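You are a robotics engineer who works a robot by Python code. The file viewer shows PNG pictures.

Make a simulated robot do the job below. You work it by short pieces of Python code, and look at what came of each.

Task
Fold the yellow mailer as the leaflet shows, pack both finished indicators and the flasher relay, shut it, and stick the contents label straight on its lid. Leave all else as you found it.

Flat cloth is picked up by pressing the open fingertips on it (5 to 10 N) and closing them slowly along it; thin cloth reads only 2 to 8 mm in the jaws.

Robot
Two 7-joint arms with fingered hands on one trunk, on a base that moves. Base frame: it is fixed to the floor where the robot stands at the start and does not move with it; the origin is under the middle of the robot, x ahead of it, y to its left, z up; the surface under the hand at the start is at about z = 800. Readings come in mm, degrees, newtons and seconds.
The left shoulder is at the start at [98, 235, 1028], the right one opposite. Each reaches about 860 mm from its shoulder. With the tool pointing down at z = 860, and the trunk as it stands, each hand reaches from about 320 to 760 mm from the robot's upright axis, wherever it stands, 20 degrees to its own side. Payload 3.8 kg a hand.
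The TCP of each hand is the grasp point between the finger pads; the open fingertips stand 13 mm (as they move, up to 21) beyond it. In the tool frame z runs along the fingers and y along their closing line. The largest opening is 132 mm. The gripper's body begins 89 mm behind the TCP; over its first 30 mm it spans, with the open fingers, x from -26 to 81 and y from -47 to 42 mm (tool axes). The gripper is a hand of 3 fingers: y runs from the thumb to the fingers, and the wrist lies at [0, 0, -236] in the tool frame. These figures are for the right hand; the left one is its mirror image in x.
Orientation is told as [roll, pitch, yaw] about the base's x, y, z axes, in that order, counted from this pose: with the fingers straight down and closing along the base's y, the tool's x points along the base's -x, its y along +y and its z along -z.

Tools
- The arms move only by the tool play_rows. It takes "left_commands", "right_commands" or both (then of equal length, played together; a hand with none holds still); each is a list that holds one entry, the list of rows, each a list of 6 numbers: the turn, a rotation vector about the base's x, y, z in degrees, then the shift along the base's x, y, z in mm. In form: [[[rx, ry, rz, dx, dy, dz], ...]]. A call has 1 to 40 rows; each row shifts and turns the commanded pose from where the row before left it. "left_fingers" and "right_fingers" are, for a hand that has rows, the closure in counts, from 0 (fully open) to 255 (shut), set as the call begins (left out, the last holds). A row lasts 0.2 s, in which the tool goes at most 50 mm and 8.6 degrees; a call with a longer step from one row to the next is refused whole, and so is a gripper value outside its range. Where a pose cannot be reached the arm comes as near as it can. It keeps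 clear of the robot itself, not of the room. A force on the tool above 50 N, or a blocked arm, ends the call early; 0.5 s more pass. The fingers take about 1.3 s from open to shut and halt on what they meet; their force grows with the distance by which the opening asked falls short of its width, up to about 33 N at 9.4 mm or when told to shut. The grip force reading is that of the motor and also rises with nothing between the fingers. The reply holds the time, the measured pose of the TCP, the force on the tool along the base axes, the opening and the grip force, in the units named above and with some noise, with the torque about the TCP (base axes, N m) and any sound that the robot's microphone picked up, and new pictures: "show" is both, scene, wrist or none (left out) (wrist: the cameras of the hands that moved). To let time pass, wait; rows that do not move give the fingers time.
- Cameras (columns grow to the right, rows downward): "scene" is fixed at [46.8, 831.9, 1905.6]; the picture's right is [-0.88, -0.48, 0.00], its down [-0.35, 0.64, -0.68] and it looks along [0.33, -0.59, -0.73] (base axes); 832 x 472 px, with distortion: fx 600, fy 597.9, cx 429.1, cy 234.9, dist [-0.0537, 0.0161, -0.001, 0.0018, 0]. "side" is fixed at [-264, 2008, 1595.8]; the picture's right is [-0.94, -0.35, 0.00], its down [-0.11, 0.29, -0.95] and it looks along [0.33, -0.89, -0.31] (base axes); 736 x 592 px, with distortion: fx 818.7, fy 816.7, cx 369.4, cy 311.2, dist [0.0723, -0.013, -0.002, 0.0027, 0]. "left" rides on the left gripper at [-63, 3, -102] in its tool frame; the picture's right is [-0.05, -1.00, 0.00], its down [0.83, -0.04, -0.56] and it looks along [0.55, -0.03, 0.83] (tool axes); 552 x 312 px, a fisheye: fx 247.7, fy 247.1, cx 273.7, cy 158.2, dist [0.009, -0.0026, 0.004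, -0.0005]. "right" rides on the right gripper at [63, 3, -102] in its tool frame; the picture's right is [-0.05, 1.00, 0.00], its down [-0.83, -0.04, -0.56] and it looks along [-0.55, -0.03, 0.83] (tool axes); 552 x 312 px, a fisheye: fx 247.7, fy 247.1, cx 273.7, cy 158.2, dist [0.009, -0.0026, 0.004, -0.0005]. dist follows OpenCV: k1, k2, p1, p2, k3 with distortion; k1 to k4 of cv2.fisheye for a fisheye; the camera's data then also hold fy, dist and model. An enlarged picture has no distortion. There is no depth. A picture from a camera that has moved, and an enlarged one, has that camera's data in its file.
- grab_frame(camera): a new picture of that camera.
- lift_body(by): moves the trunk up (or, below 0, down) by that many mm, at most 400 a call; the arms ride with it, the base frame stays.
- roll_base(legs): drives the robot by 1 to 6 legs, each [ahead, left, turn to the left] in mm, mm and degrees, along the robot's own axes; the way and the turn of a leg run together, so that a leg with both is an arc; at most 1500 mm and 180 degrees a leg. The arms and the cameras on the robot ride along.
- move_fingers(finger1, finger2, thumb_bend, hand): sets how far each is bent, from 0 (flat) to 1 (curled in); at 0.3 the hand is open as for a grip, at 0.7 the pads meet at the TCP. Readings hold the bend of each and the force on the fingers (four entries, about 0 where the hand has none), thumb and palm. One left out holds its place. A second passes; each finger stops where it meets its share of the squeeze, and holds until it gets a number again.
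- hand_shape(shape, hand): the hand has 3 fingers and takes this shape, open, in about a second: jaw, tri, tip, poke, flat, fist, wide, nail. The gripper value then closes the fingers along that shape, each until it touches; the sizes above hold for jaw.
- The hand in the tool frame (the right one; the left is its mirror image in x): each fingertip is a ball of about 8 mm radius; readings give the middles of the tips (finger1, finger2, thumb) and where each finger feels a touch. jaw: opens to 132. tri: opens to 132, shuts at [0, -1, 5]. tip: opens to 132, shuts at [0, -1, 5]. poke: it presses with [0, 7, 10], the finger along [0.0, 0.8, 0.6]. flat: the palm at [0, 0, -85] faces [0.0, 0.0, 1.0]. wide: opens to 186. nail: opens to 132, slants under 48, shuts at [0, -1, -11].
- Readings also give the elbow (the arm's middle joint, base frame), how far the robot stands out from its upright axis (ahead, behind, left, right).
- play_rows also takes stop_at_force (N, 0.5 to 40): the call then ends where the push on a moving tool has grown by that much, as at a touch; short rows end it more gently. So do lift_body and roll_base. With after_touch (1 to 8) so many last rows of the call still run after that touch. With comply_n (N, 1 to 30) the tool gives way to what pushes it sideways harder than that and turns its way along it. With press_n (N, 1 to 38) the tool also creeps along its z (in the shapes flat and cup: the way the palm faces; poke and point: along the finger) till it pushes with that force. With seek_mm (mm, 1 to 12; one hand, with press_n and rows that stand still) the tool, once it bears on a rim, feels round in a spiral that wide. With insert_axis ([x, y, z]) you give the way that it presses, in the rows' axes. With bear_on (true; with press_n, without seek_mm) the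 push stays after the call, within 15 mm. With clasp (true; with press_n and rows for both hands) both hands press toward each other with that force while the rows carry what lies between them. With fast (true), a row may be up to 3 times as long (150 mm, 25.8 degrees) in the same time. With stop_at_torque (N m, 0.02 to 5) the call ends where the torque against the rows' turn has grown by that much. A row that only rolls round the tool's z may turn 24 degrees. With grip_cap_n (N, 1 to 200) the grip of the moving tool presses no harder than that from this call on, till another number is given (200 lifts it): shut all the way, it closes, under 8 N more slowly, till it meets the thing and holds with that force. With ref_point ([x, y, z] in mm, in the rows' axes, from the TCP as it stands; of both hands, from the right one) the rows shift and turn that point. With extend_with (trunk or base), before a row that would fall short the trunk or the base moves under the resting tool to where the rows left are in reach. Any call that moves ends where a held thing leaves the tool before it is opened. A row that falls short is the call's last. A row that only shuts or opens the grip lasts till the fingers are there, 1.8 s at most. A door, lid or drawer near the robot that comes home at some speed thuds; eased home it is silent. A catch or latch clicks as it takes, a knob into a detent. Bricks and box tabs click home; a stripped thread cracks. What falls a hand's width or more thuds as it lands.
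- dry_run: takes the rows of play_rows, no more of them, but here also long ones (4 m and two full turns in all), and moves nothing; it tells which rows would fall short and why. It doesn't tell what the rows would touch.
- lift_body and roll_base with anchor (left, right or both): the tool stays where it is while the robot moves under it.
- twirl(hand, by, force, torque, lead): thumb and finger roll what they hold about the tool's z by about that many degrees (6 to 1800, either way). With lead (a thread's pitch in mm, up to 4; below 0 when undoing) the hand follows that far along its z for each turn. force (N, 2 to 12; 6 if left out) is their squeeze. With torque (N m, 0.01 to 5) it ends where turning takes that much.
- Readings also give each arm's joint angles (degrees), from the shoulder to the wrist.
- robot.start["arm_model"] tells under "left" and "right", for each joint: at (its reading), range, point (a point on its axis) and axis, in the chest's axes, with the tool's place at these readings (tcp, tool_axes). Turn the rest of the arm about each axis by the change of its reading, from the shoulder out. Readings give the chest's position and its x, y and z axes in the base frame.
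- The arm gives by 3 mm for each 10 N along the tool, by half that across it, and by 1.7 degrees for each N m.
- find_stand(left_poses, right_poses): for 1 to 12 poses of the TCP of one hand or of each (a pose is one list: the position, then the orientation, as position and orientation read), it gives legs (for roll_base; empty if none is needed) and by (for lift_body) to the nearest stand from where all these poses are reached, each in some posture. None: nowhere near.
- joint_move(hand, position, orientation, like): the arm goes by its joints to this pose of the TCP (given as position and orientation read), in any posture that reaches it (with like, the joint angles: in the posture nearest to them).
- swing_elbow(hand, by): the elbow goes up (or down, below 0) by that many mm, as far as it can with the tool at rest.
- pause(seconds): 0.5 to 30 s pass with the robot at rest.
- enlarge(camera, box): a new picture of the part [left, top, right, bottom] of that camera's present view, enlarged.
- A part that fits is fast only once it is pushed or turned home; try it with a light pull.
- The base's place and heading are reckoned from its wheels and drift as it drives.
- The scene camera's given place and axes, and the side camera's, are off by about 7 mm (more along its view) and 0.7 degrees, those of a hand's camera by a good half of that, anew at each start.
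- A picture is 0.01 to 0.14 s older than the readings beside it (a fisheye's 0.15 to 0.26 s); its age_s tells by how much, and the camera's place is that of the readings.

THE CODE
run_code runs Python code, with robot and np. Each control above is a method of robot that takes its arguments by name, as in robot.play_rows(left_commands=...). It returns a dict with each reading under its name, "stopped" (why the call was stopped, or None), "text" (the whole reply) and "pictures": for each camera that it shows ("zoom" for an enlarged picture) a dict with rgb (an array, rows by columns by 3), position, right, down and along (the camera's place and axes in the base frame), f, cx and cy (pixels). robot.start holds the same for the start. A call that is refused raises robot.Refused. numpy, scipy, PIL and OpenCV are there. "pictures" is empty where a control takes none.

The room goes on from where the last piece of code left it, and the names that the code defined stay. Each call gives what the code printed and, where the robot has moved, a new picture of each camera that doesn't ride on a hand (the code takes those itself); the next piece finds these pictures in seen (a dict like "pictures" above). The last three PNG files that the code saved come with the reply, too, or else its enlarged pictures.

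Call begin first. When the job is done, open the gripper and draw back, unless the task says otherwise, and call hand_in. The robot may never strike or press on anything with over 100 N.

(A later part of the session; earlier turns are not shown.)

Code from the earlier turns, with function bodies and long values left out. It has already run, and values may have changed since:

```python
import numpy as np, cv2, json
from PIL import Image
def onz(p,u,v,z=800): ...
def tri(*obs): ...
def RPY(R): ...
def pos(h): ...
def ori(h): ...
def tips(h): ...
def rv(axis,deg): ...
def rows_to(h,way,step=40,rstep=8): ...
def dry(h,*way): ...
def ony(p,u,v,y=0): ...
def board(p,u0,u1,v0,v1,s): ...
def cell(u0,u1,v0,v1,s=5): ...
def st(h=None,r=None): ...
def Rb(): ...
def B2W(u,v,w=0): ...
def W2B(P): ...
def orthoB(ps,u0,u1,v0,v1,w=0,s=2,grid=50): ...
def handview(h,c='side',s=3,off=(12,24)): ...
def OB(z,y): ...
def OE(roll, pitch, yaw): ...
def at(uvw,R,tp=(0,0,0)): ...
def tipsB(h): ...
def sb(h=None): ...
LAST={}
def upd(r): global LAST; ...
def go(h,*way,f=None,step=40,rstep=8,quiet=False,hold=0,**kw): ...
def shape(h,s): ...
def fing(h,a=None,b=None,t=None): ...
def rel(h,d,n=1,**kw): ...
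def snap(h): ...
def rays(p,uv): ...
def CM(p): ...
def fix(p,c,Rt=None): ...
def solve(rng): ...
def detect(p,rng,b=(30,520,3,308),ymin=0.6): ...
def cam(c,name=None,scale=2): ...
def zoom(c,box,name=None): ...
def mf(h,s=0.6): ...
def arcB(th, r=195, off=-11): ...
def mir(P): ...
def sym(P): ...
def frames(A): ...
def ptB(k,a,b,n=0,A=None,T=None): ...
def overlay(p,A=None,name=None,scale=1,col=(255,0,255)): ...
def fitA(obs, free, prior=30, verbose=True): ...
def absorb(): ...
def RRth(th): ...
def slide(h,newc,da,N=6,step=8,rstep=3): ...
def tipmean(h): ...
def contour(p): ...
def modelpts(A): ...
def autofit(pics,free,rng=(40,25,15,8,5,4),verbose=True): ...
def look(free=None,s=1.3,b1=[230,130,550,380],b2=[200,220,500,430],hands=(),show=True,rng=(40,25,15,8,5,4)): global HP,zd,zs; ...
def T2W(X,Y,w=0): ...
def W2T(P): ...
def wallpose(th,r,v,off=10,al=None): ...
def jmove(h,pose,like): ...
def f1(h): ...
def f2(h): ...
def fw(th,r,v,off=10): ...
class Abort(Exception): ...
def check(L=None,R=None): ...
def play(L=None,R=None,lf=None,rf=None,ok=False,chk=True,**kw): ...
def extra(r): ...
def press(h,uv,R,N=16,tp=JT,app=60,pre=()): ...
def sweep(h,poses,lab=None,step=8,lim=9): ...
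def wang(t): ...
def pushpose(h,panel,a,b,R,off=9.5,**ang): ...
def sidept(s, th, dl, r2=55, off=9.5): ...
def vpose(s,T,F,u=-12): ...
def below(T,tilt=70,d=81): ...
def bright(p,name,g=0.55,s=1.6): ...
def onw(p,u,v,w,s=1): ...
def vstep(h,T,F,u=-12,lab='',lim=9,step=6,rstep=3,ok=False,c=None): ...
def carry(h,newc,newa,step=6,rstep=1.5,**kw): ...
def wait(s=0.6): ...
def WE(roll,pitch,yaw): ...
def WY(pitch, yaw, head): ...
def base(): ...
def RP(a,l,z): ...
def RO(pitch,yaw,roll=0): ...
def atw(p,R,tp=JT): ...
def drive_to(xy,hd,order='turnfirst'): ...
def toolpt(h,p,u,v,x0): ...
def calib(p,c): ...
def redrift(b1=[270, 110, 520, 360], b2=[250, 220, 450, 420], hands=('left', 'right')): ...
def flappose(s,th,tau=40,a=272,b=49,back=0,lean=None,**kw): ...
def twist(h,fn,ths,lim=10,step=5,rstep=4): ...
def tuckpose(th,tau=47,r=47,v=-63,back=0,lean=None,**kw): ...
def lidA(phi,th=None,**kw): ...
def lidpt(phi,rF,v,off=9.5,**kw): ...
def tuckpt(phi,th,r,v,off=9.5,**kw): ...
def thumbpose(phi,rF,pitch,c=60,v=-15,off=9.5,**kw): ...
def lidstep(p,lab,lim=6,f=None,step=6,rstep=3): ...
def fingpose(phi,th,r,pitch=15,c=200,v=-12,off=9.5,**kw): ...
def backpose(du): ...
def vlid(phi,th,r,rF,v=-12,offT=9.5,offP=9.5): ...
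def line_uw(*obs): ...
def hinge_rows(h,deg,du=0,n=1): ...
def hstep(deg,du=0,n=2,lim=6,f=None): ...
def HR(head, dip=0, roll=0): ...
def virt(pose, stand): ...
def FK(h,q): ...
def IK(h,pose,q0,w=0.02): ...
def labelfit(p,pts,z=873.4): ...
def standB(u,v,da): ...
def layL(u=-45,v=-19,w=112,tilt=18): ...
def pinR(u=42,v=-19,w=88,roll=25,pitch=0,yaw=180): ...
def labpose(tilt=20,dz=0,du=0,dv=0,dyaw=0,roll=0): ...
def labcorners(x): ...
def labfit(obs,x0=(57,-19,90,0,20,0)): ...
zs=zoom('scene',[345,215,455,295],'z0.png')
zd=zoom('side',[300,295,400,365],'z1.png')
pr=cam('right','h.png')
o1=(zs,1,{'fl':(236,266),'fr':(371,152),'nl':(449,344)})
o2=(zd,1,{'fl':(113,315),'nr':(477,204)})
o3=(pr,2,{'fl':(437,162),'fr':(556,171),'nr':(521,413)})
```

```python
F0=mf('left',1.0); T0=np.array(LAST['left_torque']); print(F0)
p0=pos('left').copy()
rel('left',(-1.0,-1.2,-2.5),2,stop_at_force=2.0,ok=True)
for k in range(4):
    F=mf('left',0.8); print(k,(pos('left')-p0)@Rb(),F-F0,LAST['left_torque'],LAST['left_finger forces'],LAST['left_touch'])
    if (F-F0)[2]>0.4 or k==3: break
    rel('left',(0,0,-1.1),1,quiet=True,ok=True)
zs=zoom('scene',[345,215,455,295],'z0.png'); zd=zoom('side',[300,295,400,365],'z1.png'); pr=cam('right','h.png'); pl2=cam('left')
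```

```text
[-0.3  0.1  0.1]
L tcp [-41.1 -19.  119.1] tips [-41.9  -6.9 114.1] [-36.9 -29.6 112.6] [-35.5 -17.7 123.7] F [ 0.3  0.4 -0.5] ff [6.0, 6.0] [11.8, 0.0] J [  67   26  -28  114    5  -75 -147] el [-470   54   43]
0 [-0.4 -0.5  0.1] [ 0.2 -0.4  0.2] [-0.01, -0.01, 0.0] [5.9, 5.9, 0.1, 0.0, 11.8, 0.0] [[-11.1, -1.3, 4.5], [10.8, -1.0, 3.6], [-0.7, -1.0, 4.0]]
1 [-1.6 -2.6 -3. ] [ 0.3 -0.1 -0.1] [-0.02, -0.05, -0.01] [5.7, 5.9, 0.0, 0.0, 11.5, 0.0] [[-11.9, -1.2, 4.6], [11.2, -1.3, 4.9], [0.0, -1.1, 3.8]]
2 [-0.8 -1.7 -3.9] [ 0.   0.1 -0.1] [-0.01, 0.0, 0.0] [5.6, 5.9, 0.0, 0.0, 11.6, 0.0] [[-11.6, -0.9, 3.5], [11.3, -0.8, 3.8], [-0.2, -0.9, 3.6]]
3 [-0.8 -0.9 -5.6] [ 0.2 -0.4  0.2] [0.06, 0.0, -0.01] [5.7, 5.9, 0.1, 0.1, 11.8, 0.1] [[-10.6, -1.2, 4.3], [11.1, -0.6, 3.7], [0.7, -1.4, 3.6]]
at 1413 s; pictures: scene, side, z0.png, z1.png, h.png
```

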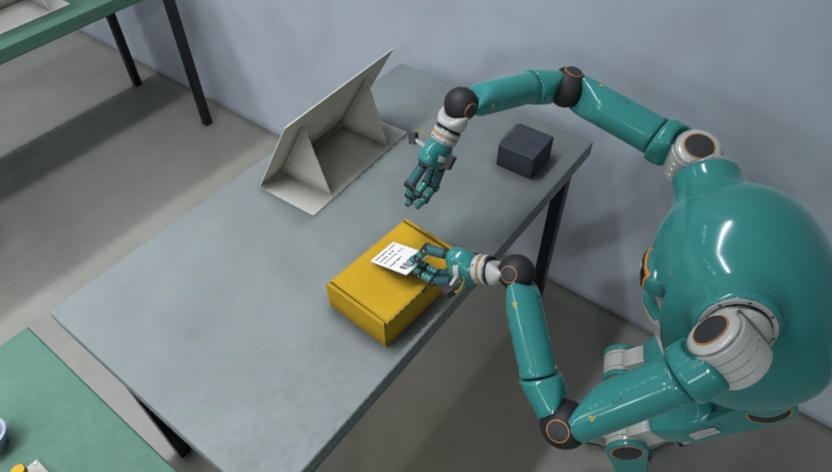

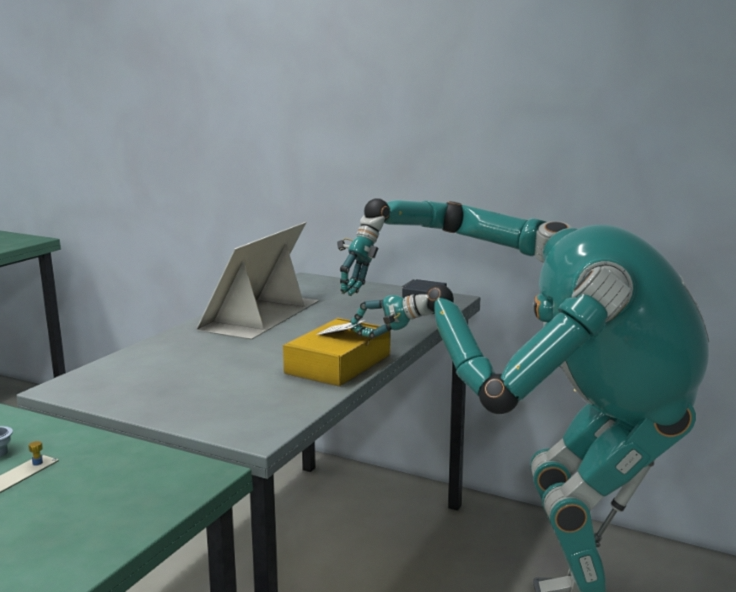

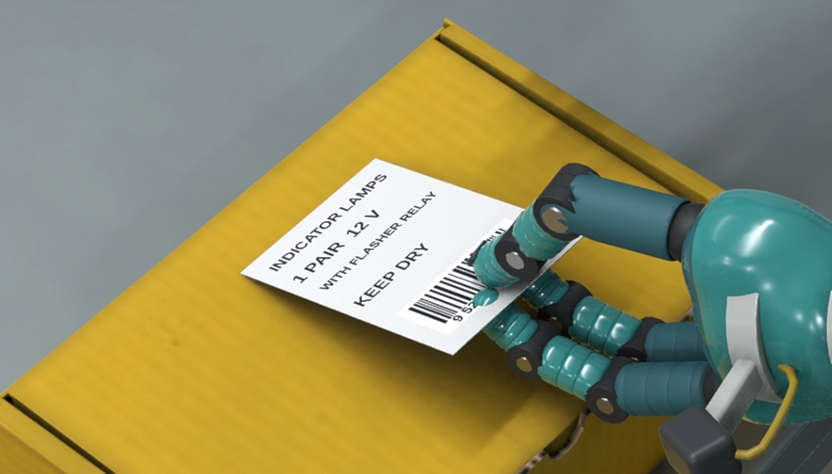

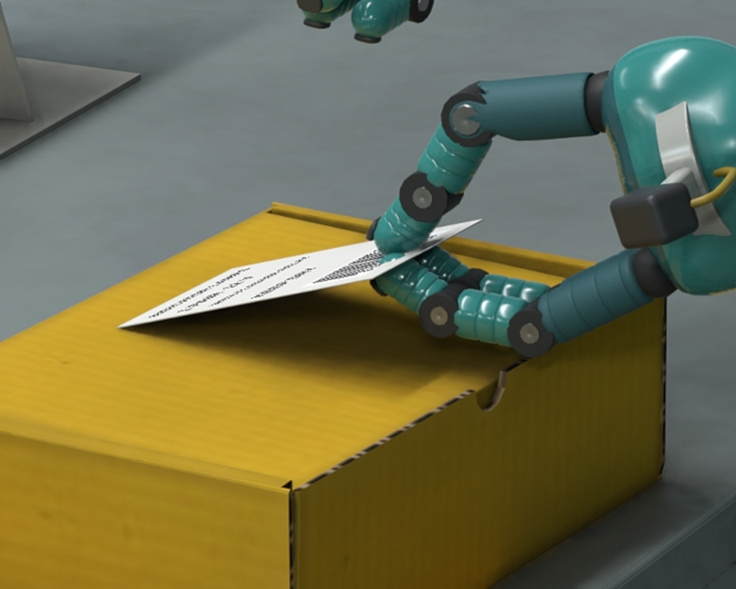

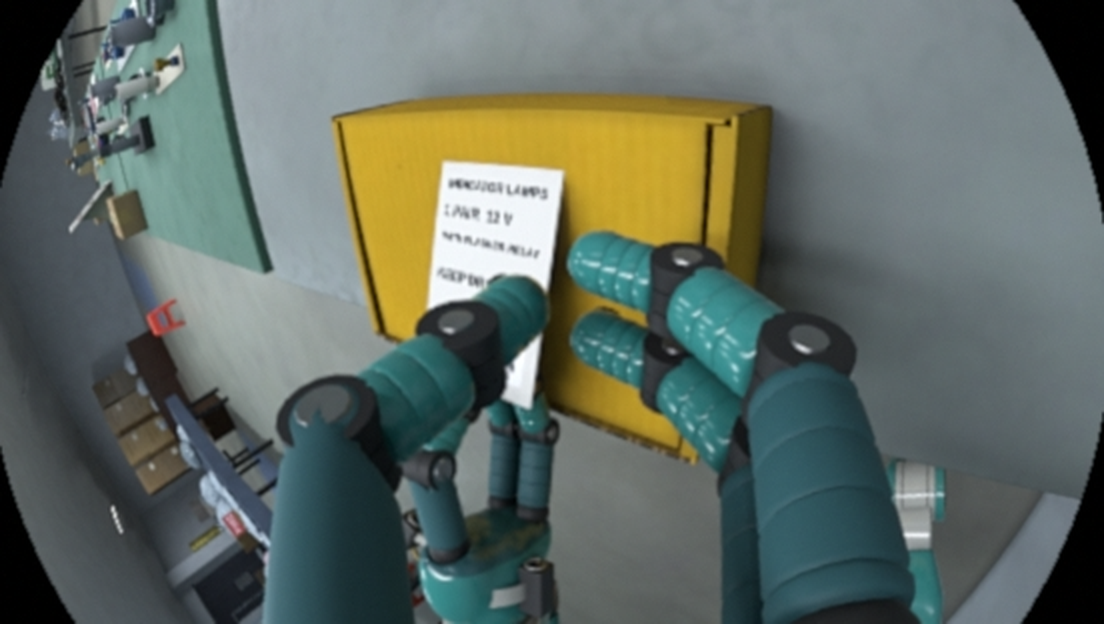

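```python
o1=(zs,1,{'fl':(241,273),'fr':(375,159),'nl':(453,354)})
o2=(zd,1,{'fl':(118,327),'nr':(482,219)})
o3=(pr,2,{'fl':(443,161),'fr':(564,170),'nr':(530,408)})
labfit([o1,o2]); labfit([o1,o2,o3])
Rp=OE(27,-6,180); F2=(-12.6,10,5.2)
go('right',at((42,-50,140),Rp,F2),at((42,-18,112),Rp,F2),step=12,rstep=3,stop_at_force=3)
wait(0.6)
zs=zoom('scene',[345,215,455,295],'z0.png'); zd=zoom('side',[300,295,400,365],'z1.png'); pr=cam('right','h.png')
```

```text
far mid [ 57.9 -18.7  78.6] yaw,tilt,roll [-0.6 19.3 -0.3] rms 0.47
far mid [ 57.3 -16.9  79.9] yaw,tilt,roll [-0.2 18.9  0.1] rms 1.0
R tcp [ 54.2 -12.1 120.1] tips [ 67.  -19.8 111.3] [ 42.2 -17.8 109.8] [ 55.1   0.4 121.8] F [0.6 0.3 0. ] ff [0.1, 0.0] [0.1, 0.0] J [118  36 -72  50 -85  68 -20] el [-101 -388  302]
at 1419 s; pictures: scene, side, z0.png, z1.png, h.png
```

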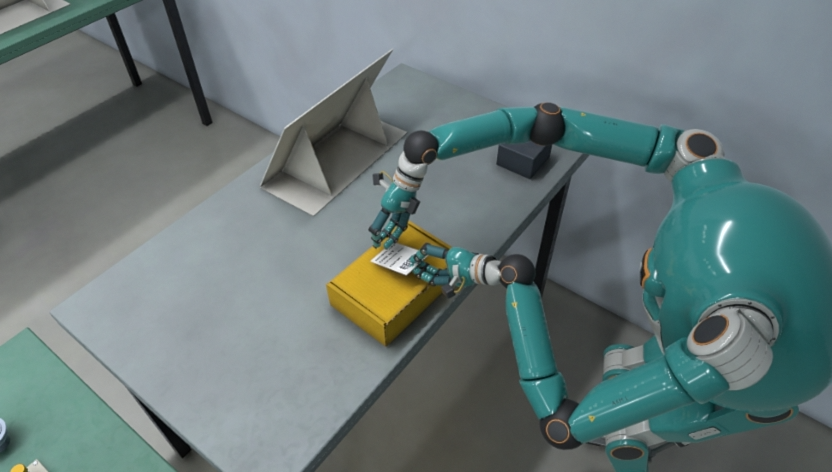

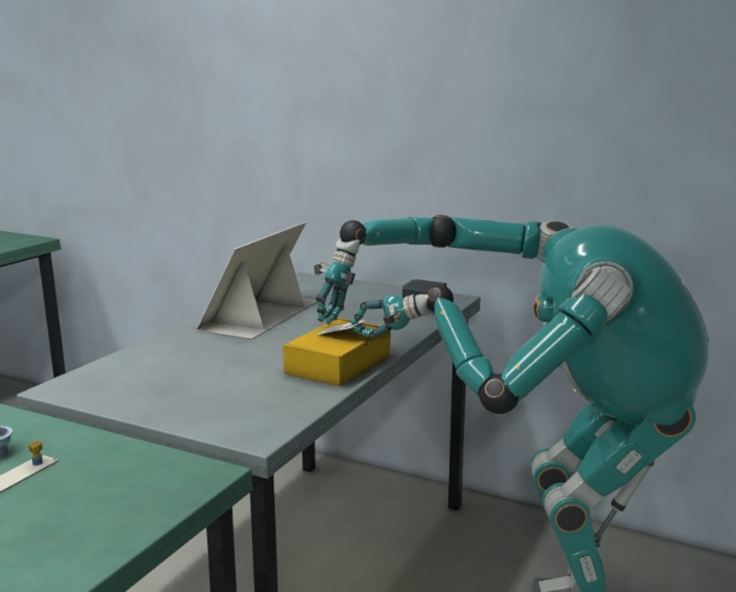

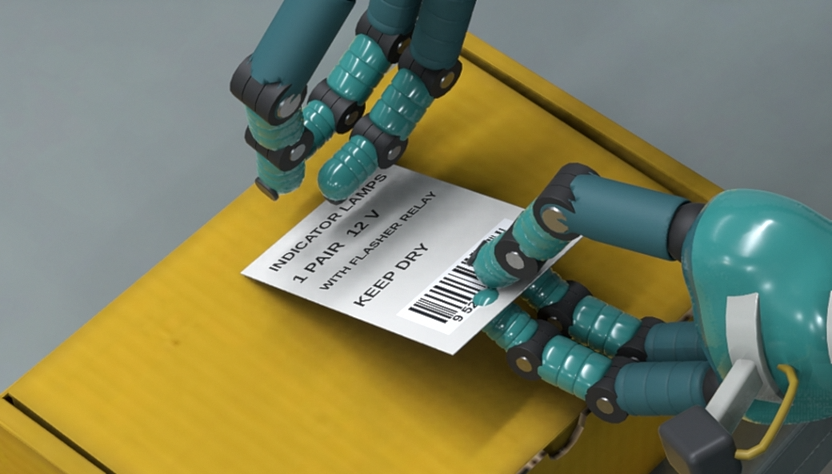

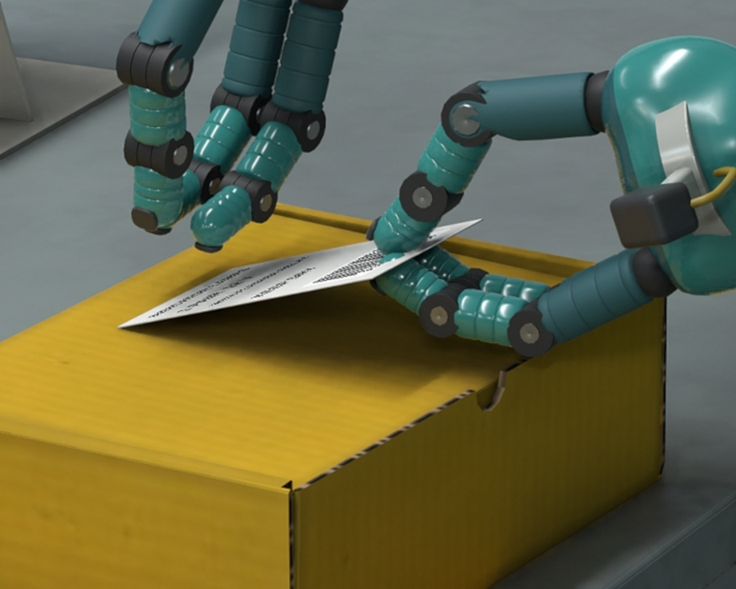

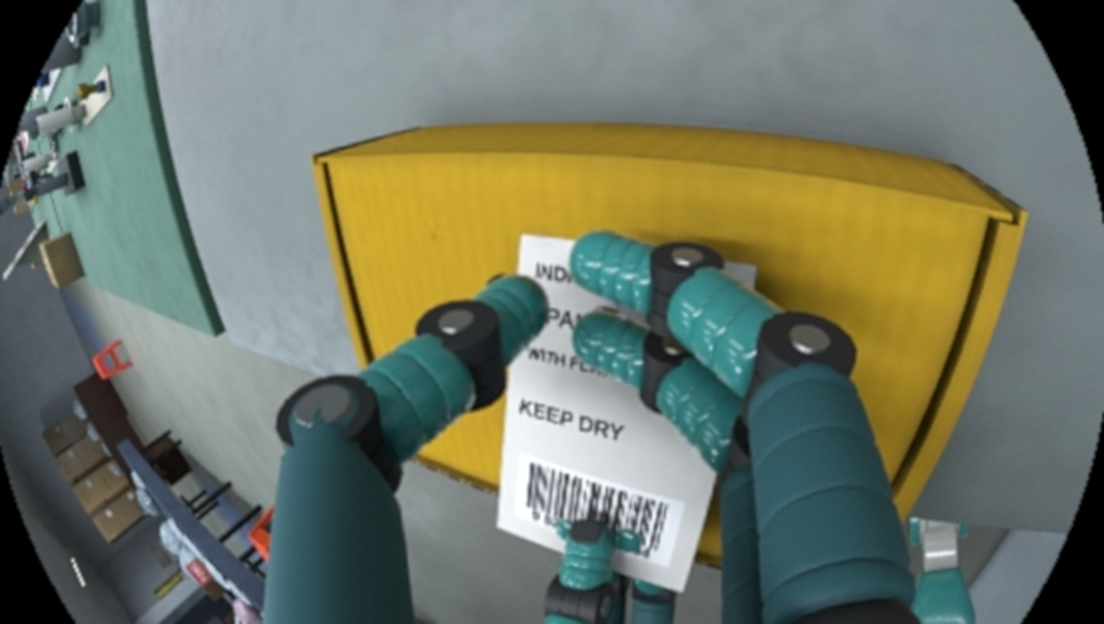

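```python
FR0=mf('right',1.0); print(FR0)
rel('right',(0,0,-8),4,stop_at_force=1.5,ok=True)
for k in range(7):
    F=mf('right',0.6)-FR0; print(k,W2B(tips('right')[1]).round(1),F.round(1),LAST['right_finger forces'],LAST['left_finger forces'])
    if F[2]>0.7: break
    rel('right',(0,0,-1.5),1,quiet=True,ok=True)
zs=zoom('scene',[345,215,455,295],'z0.png'); zd=zoom('side',[300,295,400,365],'z1.png'); pr=cam('right','h.png')
```

```text
[0.1 0.  0.1]
R tcp [ 54.8 -10.8 113. ] tips [ 67.6 -18.5 104.2] [ 42.8 -16.6 102.7] [ 55.7   1.7 114.7] F [0.3 0.3 0.2] ff [0.0, 0.1] [0.1, 0.0] J [118  36 -72  50 -85  67 -20] el [-106 -388  297]
0 [ 42.7 -16.6 102.7] [-0.2 -0.2 -0.1] [0.0, 0.0, 0.1, 0.0, 0.0, 0.0] [5.8, 5.9, 0.0, 0.1, 11.7, 0.0]
1 [ 42.6 -17.2 102.5] [-0.1  0.1  0. ] [0.0, 0.0, 0.0, 0.1, 0.0, 0.0] [5.6, 6.0, 0.0, 0.1, 11.8, 0.1]
2 [ 42.8 -16.9 100.2] [ 0.1 -0.1  0.2] [0.0, 0.1, 0.0, 0.0, 0.0, 0.1] [5.5, 6.0, 0.1, 0.0, 11.7, 0.1]
3 [ 43.  -17.7  98.6] [ 0.  -0.2 -0.2] [0.0, 0.1, 0.0, 0.1, 0.1, 0.0] [5.6, 5.8, 0.0, 0.0, 11.7, 0.0]
4 [ 42.2 -15.8  97.1] [-0.1 -0.4 -0.3] [0.0, 0.1, 0.0, 0.0, 0.0, 0.1] [5.7, 5.9, 0.1, 0.0, 11.8, 0.1]
5 [ 41.6 -16.8  96.8] [-0.1  0.2 -0.1] [0.1, 0.0, 0.1, 0.0, 0.0, 0.1] [5.7, 5.8, 0.0, 0.0, 11.7, 0.0]
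6 [ 41.  -17.5  94.7] [ 0.1 -0.5  0.9] [0.0, 1.1, 0.1, 0.0, 0.1, 0.0] [5.8, 6.0, 0.0, 0.1, 11.6, 0.0]
at 1428 s; pictures: scene, side, z0.png, z1.png, h.png
```

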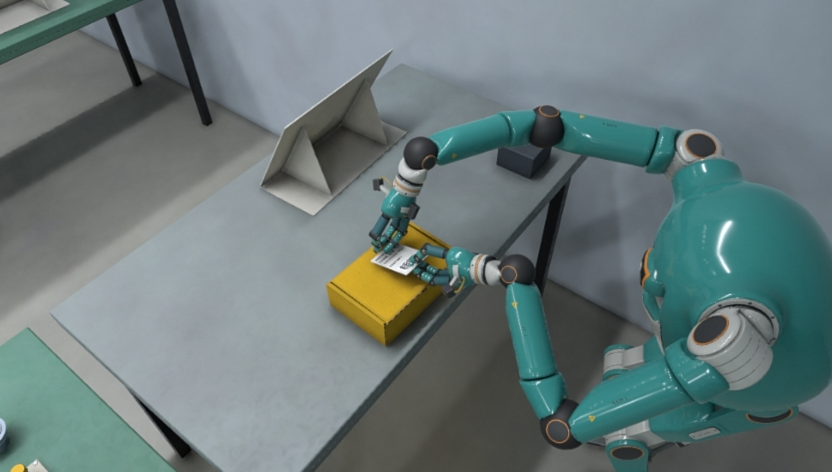

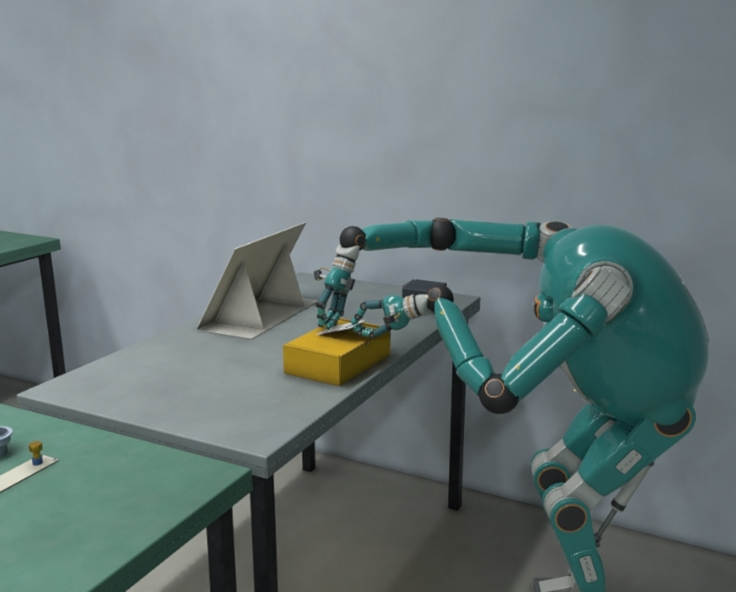

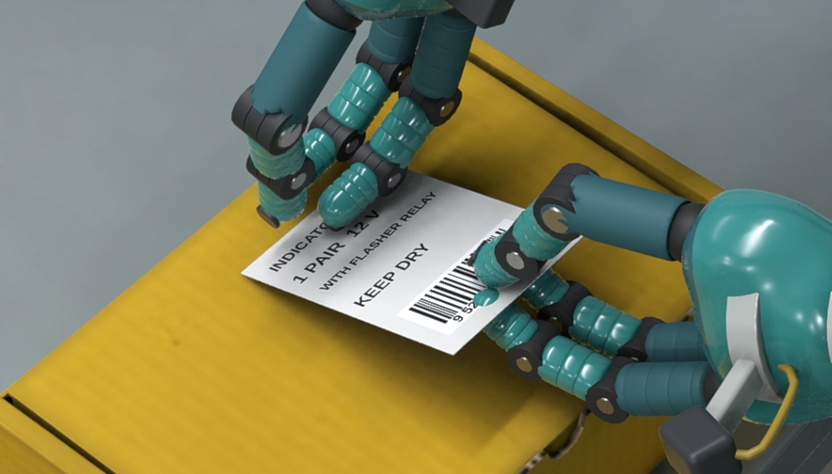

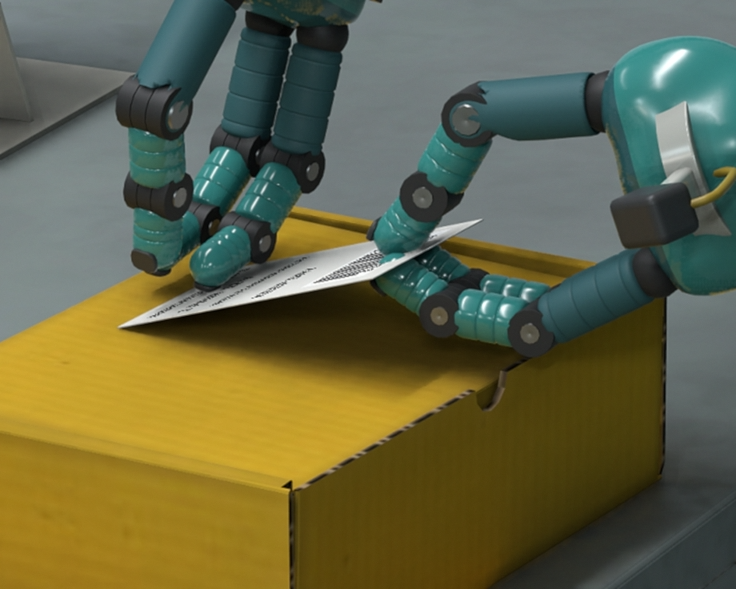

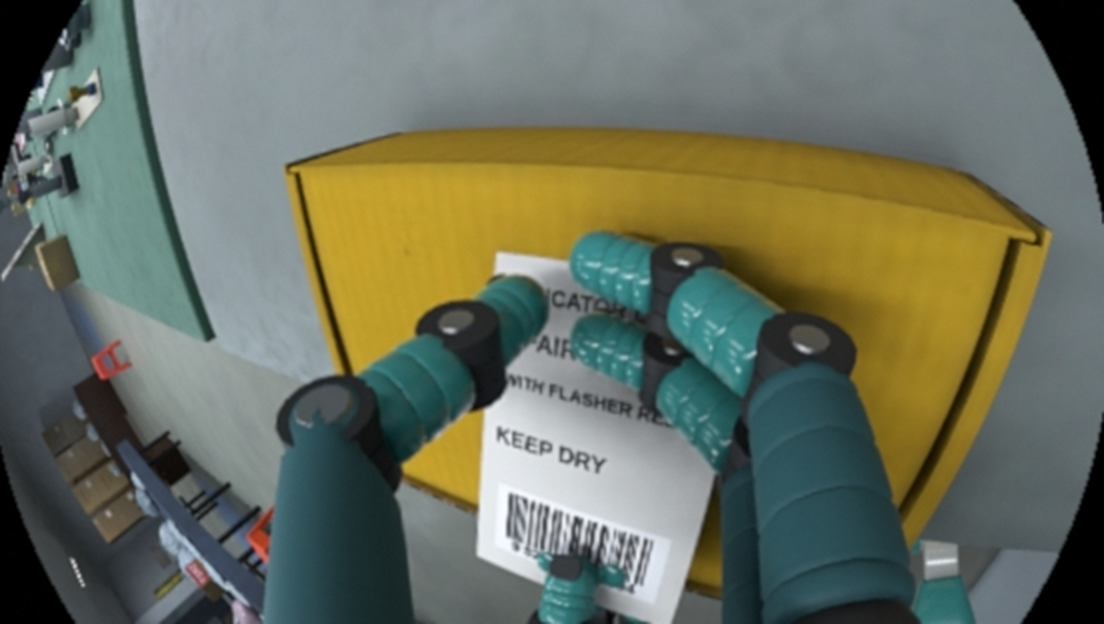

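```python
rel('right',(0,0,0),5,press_n=2.0,insert_axis=[0,0,-1],bear_on=True,ok=True)
print(LAST['right_finger forces'],LAST['left_finger forces'])
r=upd(robot.move_fingers(thumb_bend=0.62,hand='left')); extra(r)
wait(0.6); sb()
print(LAST['left_bend'],LAST['left_fingertips'],LAST['right_finger forces'],LAST['left_finger forces'])
zs=zoom('scene',[345,215,455,295],'z0.png'); zd=zoom('side',[300,295,400,365],'z1.png'); pr=cam('right','h.png')
```

```text
R tcp [ 53.  -11.7 105. ] tips [ 65.8 -19.5  96.2] [ 41.  -17.5  94.7] [ 53.8   0.8 106.7] F [ 0.7 -0.   2. ] ff [0.0, 2.8] [0.0, 0.0] J [117  36 -73  50 -85  66 -20] el [-104 -387  292]
[0.0, 2.8, 0.1, 0.0, 0.0, 0.0] [5.9, 6.2, 0.1, 0.1, 11.6, 0.0]
L tcp [-41.5 -19.4 113.6] tips [-42.4  -6.3 108.1] [-37.2 -30.1 107.4] [-30.5 -18.5 132.6] F [-0.1 -0.3 -0.5] ff [0.4, 0.2] [0.0, 0.1] J [  67   26  -28  114    5  -74 -146] el [-473   55   40]
R tcp [ 53.9 -11.5 104.6] tips [ 66.8 -19.3  95.8] [ 43.  -18.7  94.1] [ 54.8   1.  106.3] F [0.8 0.8 2.5] ff [0.0, 2.9] [0.0, 0.0] J [117  36 -73  50 -85  66 -19] el [-104 -387  294]
[0.71, 0.71, 0.63] [[-12.6, 5.3, 4.0], [11.7, 4.2, 4.0], [-0.1, -21.8, 3.0]] [0.0, 2.9, 0.0, 0.0, 0.0, 0.0] [0.4, 0.2, 0.0, 0.1, 0.0, 0.1]
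at 1432 s; pictures: scene, side, z0.png, z1.png, h.png
```

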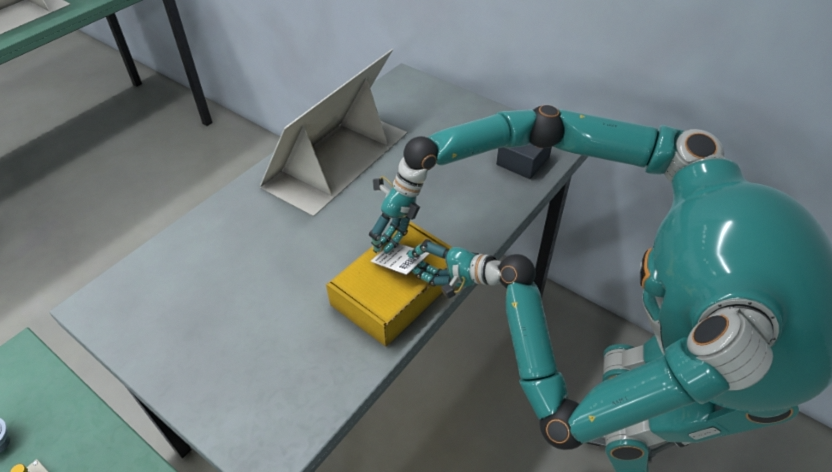

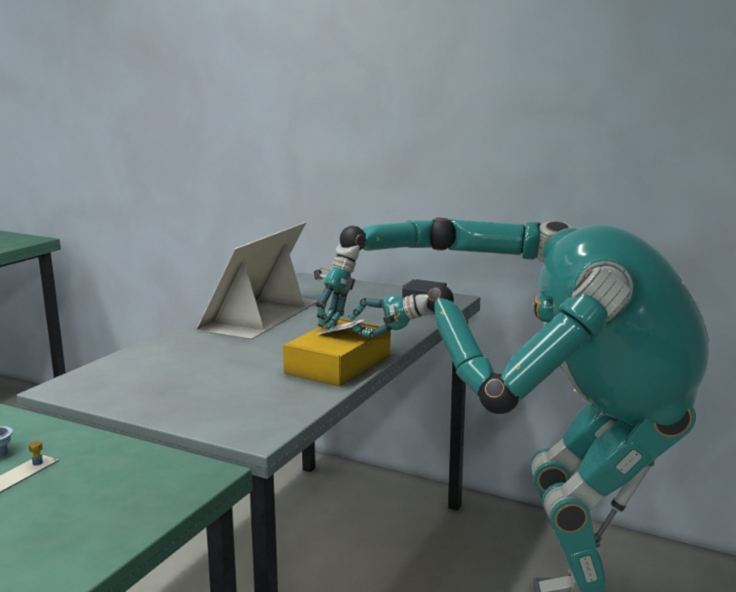

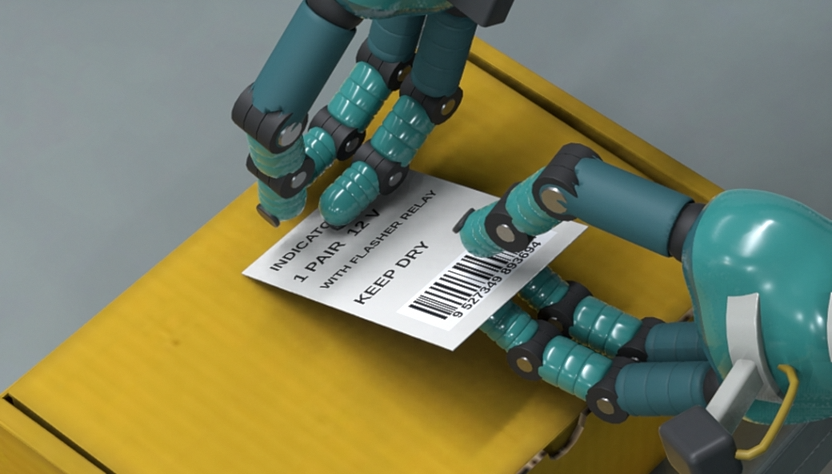

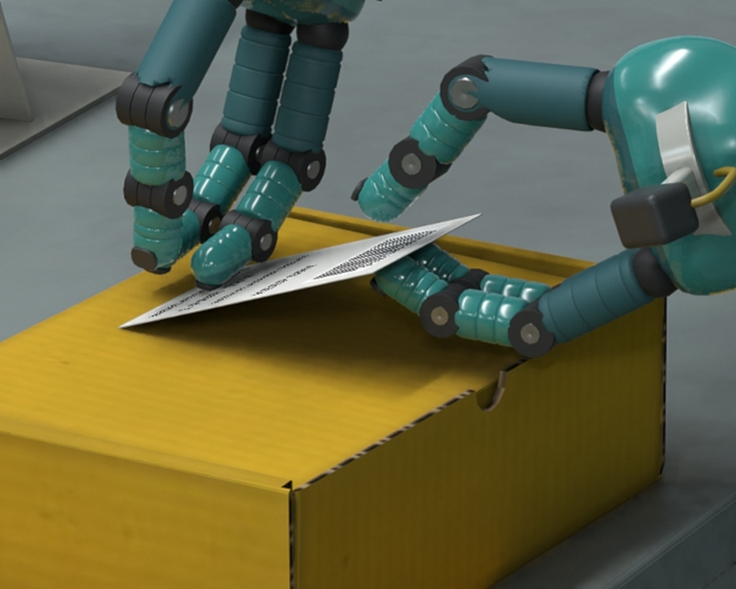

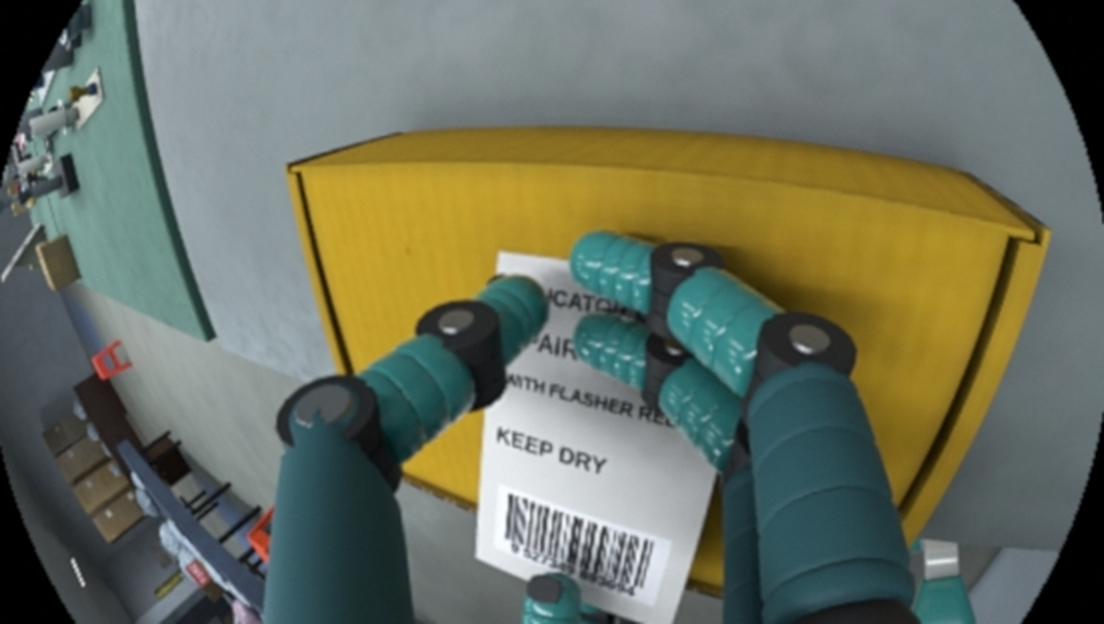

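```python
rel('left',(-11,0,-1),8,ok=True,stop_at_force=3)
wait(0.6)
print(LAST['right_finger forces'],LAST['left_finger forces'])
zs=zoom('scene',[345,215,455,295],'z0.png'); zd=zoom('side',[300,295,400,365],'z1.png'); pr=cam('right','h.png')
```

```text
L tcp [-51.4 -19.3 114.1] tips [-51.   -6.  108.1] [-47.1 -29.9 107.9] [-40.4 -18.4 133.1] F [-1.  -0.6 -0.4] ff [0.2, 0.1] [0.0, 0.0] J [  66   27  -28  116    5  -75 -146] el [-480   61   39]
[0.0, 1.4, 0.1, 0.0, 0.0, 0.1] [0.3, 0.1, 0.1, 0.0, 0.0, 0.0]
at 1434 s; pictures: scene, side, z0.png, z1.png, h.png
```

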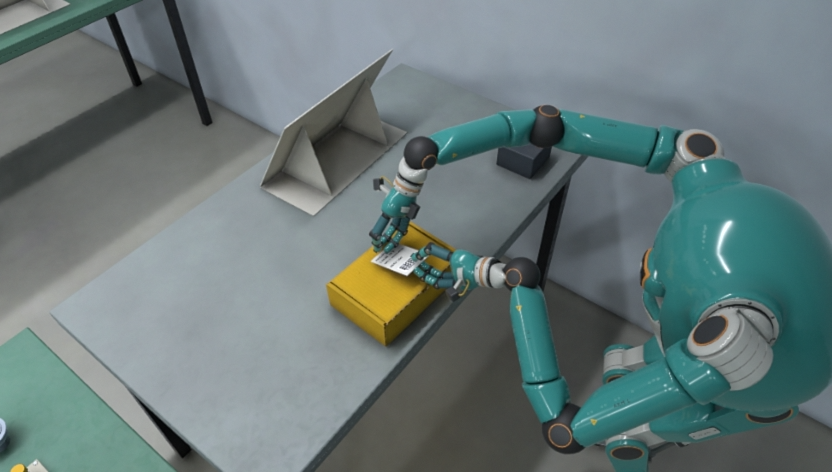

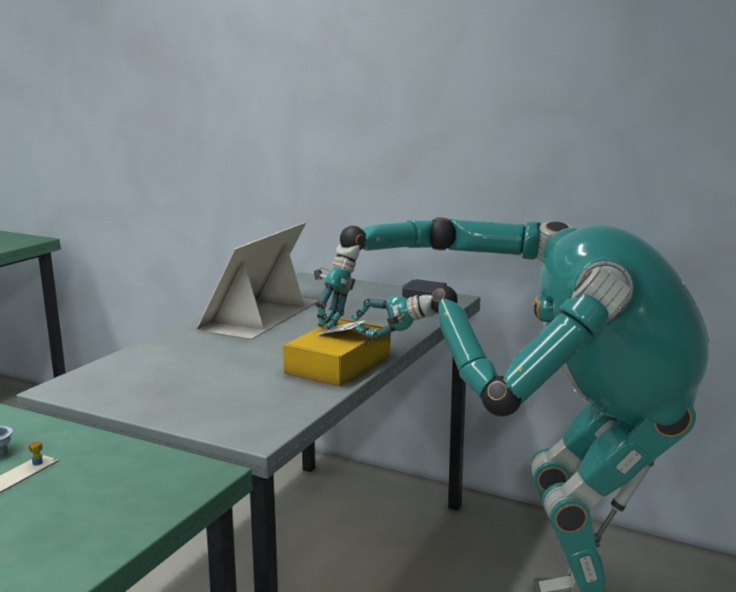

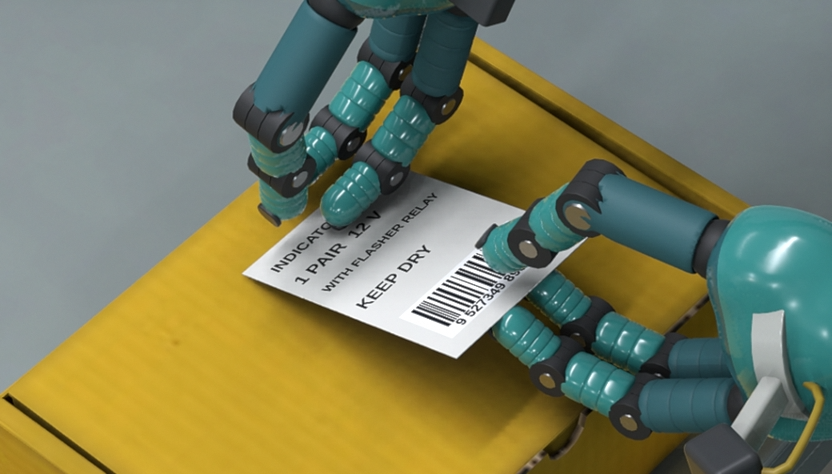

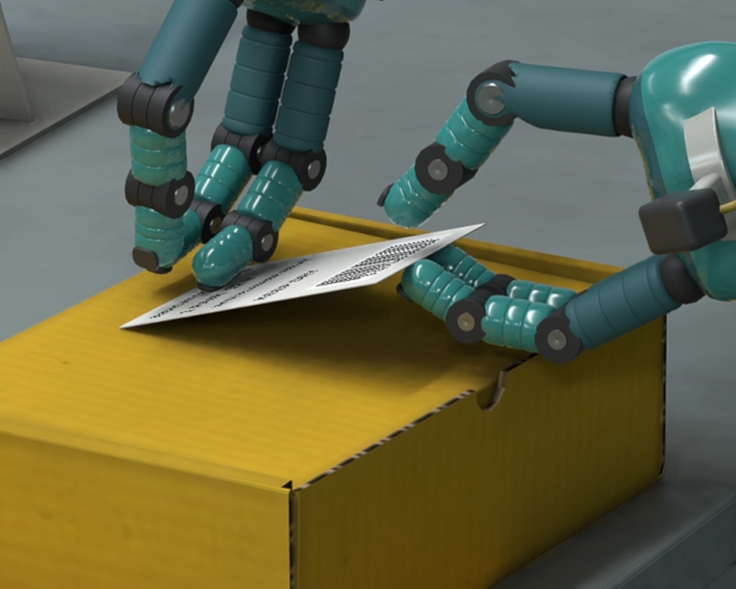

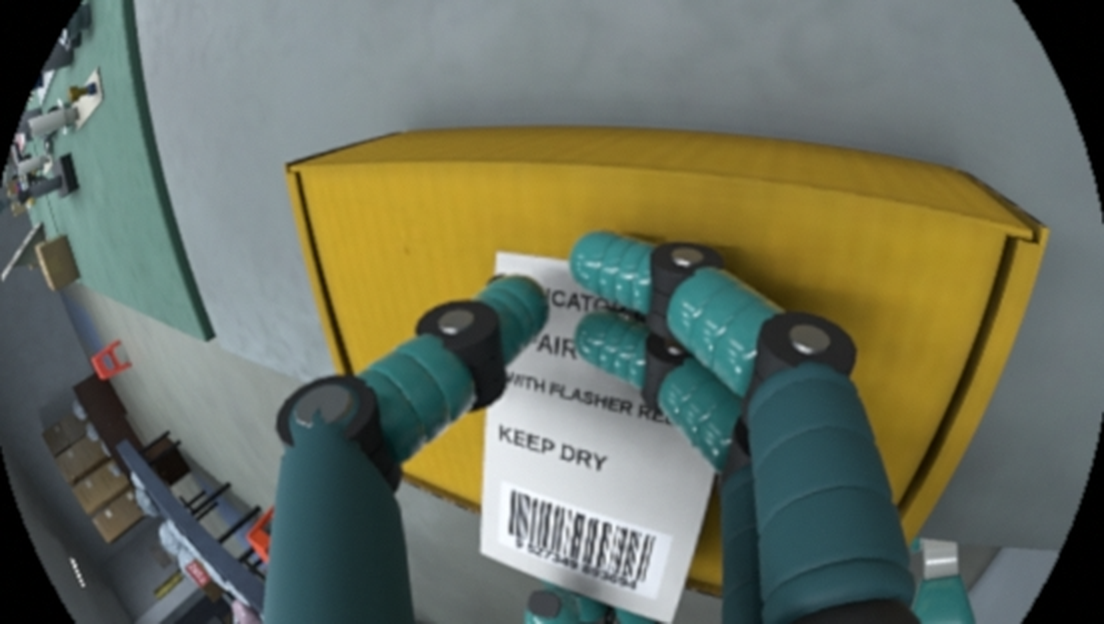

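```python
for k in range(7):
    rel('left',(-3.2,0,0),3,ok=True,quiet=True); wait(0.5)
    print(k,W2B(pos('left')).round(1),W2B(tips('right')[1]).round(1),LAST['right_finger forces'][:2],LAST['left_finger forces'][:2])
zs=zoom('scene',[345,215,455,295],'z0.png'); zd=zoom('side',[300,295,400,365],'z1.png'); pr=cam('right','h.png')
```

```text
0 [-56.3 -19.4 113.9] [ 41.4 -17.2  94.2] [0.0, 1.1] [0.1, 0.2]
1 [-59.1 -19.  115. ] [ 42.1 -18.6  93. ] [0.0, 1.5] [0.0, 0.2]
2 [-61.6 -19.5 112.8] [ 42.2 -17.6  92.6] [0.0, 1.7] [0.0, 0.3]
3 [-65.2 -20.6 115.4] [ 42.9 -19.2  91.7] [0.1, 1.5] [0.0, 0.3]
4 [-68.3 -18.8 113.8] [ 42.  -18.3  89.6] [0.0, 0.1] [0.1, 0.0]
5 [-71.  -19.8 112.6] [ 44.  -18.3  87.7] [0.1, 1.4] [0.1, 0.0]
6 [-75.4 -20.  113.2] [ 43.1 -17.7  88. ] [0.0, 2.6] [0.1, 0.0]
at 1445 s; pictures: scene, side, z0.png, z1.png, h.png
```

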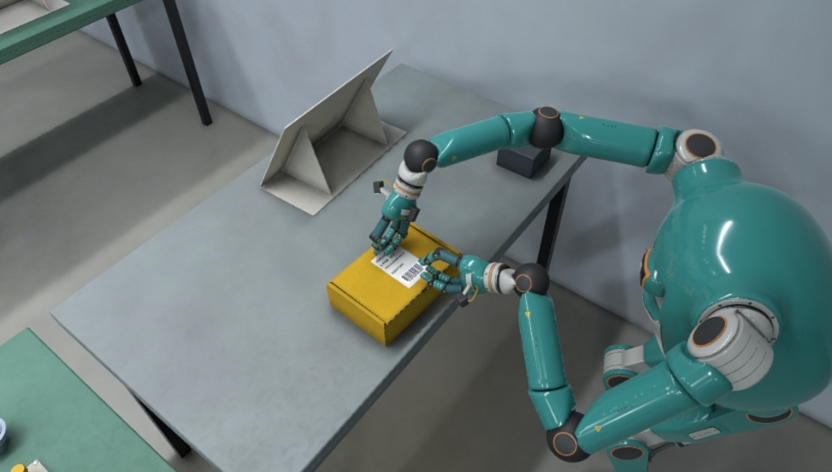

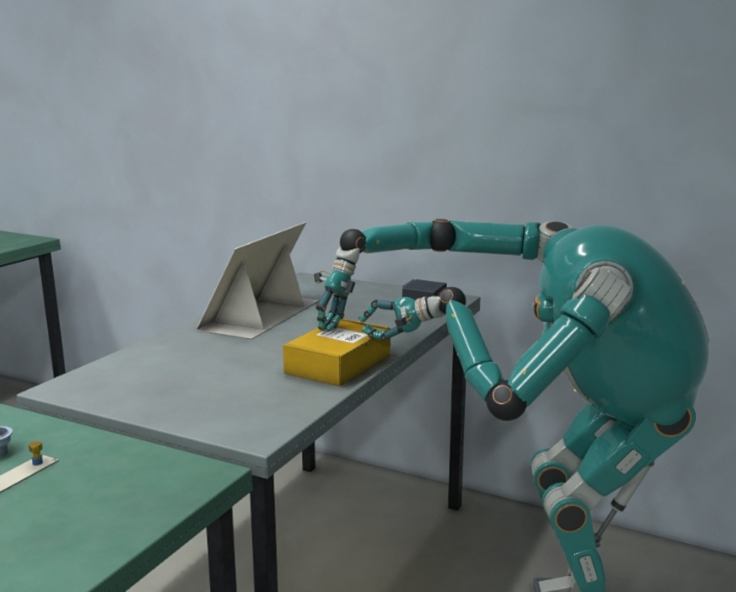

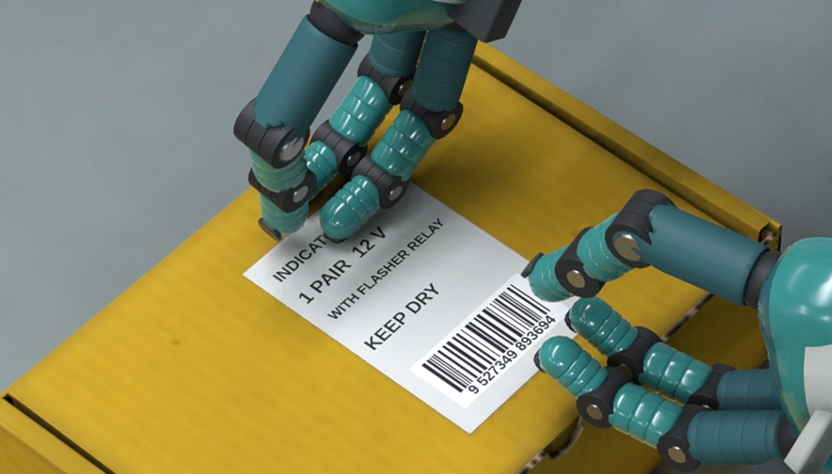

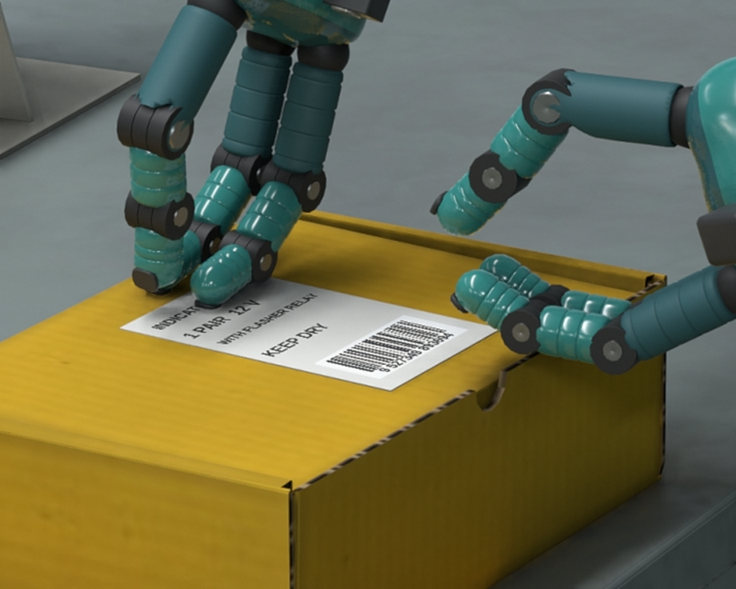

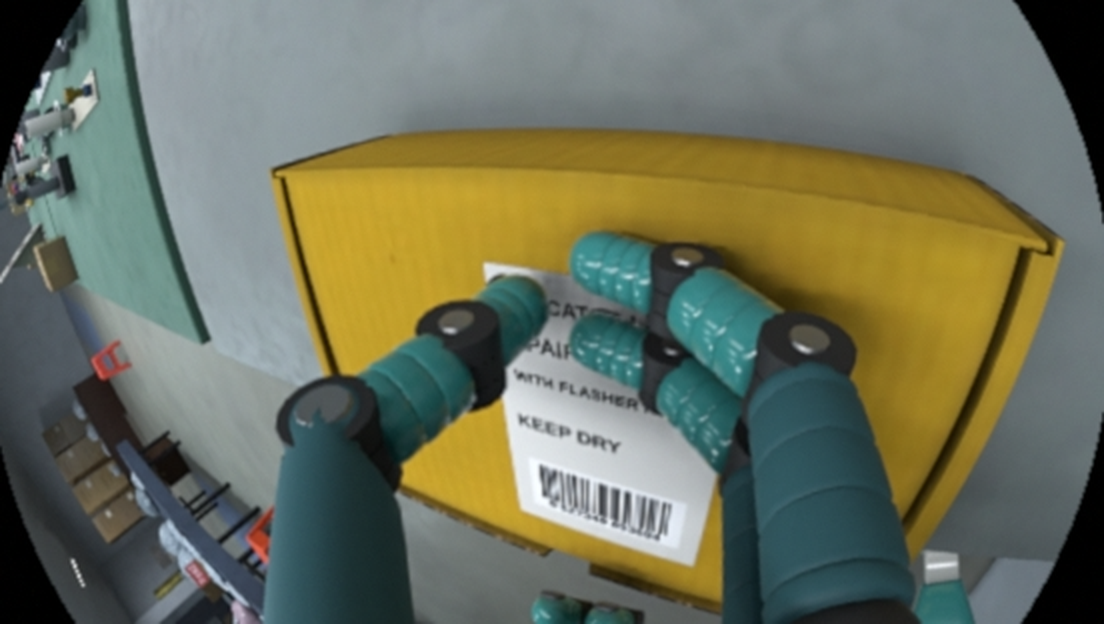

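```python
o1=(zs,1,{'fl':(243,274),'nl':(470,433)})
o2=(zd,1,{'fl':(120,328),'nl':(390,391)})
o3=(pr,2,{'fl':(484,262),'nl':(521,510),'nr':(694,566)})
labfit([o1,o2,o3],(57,-19,80,0,0,0))
for o in (o1,o2):
    a=W2B(onz(o[0],*o[2]['fl'],878.3)); b=W2B(onz(o[0],*o[2]['nl'],875.5)); print(a,b,np.degrees(np.arctan2(*(a-b)[1::-1])))
Rl=ori('left')
go('left',at((-95,-10,135),Rl),at((-110,90,200),rv([0,0,1],-10)@Rl),step=15,rstep=3)
wait(0.6)
print(LAST['right_finger forces'])
zs=zoom('scene',[315,205,475,355],'z0.png')
Image.fromarray(np.array(orthoB(zs,-110,110,-150,150,w=77.5,s=3))).save('o.png') if False else None
```

```text
far mid [ 55.6 -16.2  80. ] yaw,tilt,roll [-0.4 -1.6  1.1] rms 1.03
[57.2 18.8 78.3] [-55.8  19.4  75.5] -0.3211555174635092
[57.2 17.8 78.3] [-55.6  19.3  75.5] -0.7214826525657057
L tcp [-108.7   91.2  200.2] tips [-106.8  103.   194.8] [-106.4   80.   194. ] [-96.1  90.9 220.2] F [ 1.1  0.5 -0.2] ff [0.0, 0.0] [0.1, 0.0] J [  66   56  -14  118   45  -64 -157] el [-562  173  128]
[0.0, 1.3, 0.1, 0.0, 0.1, 0.1]
at 1449 s; pictures: scene, side, z0.png
```

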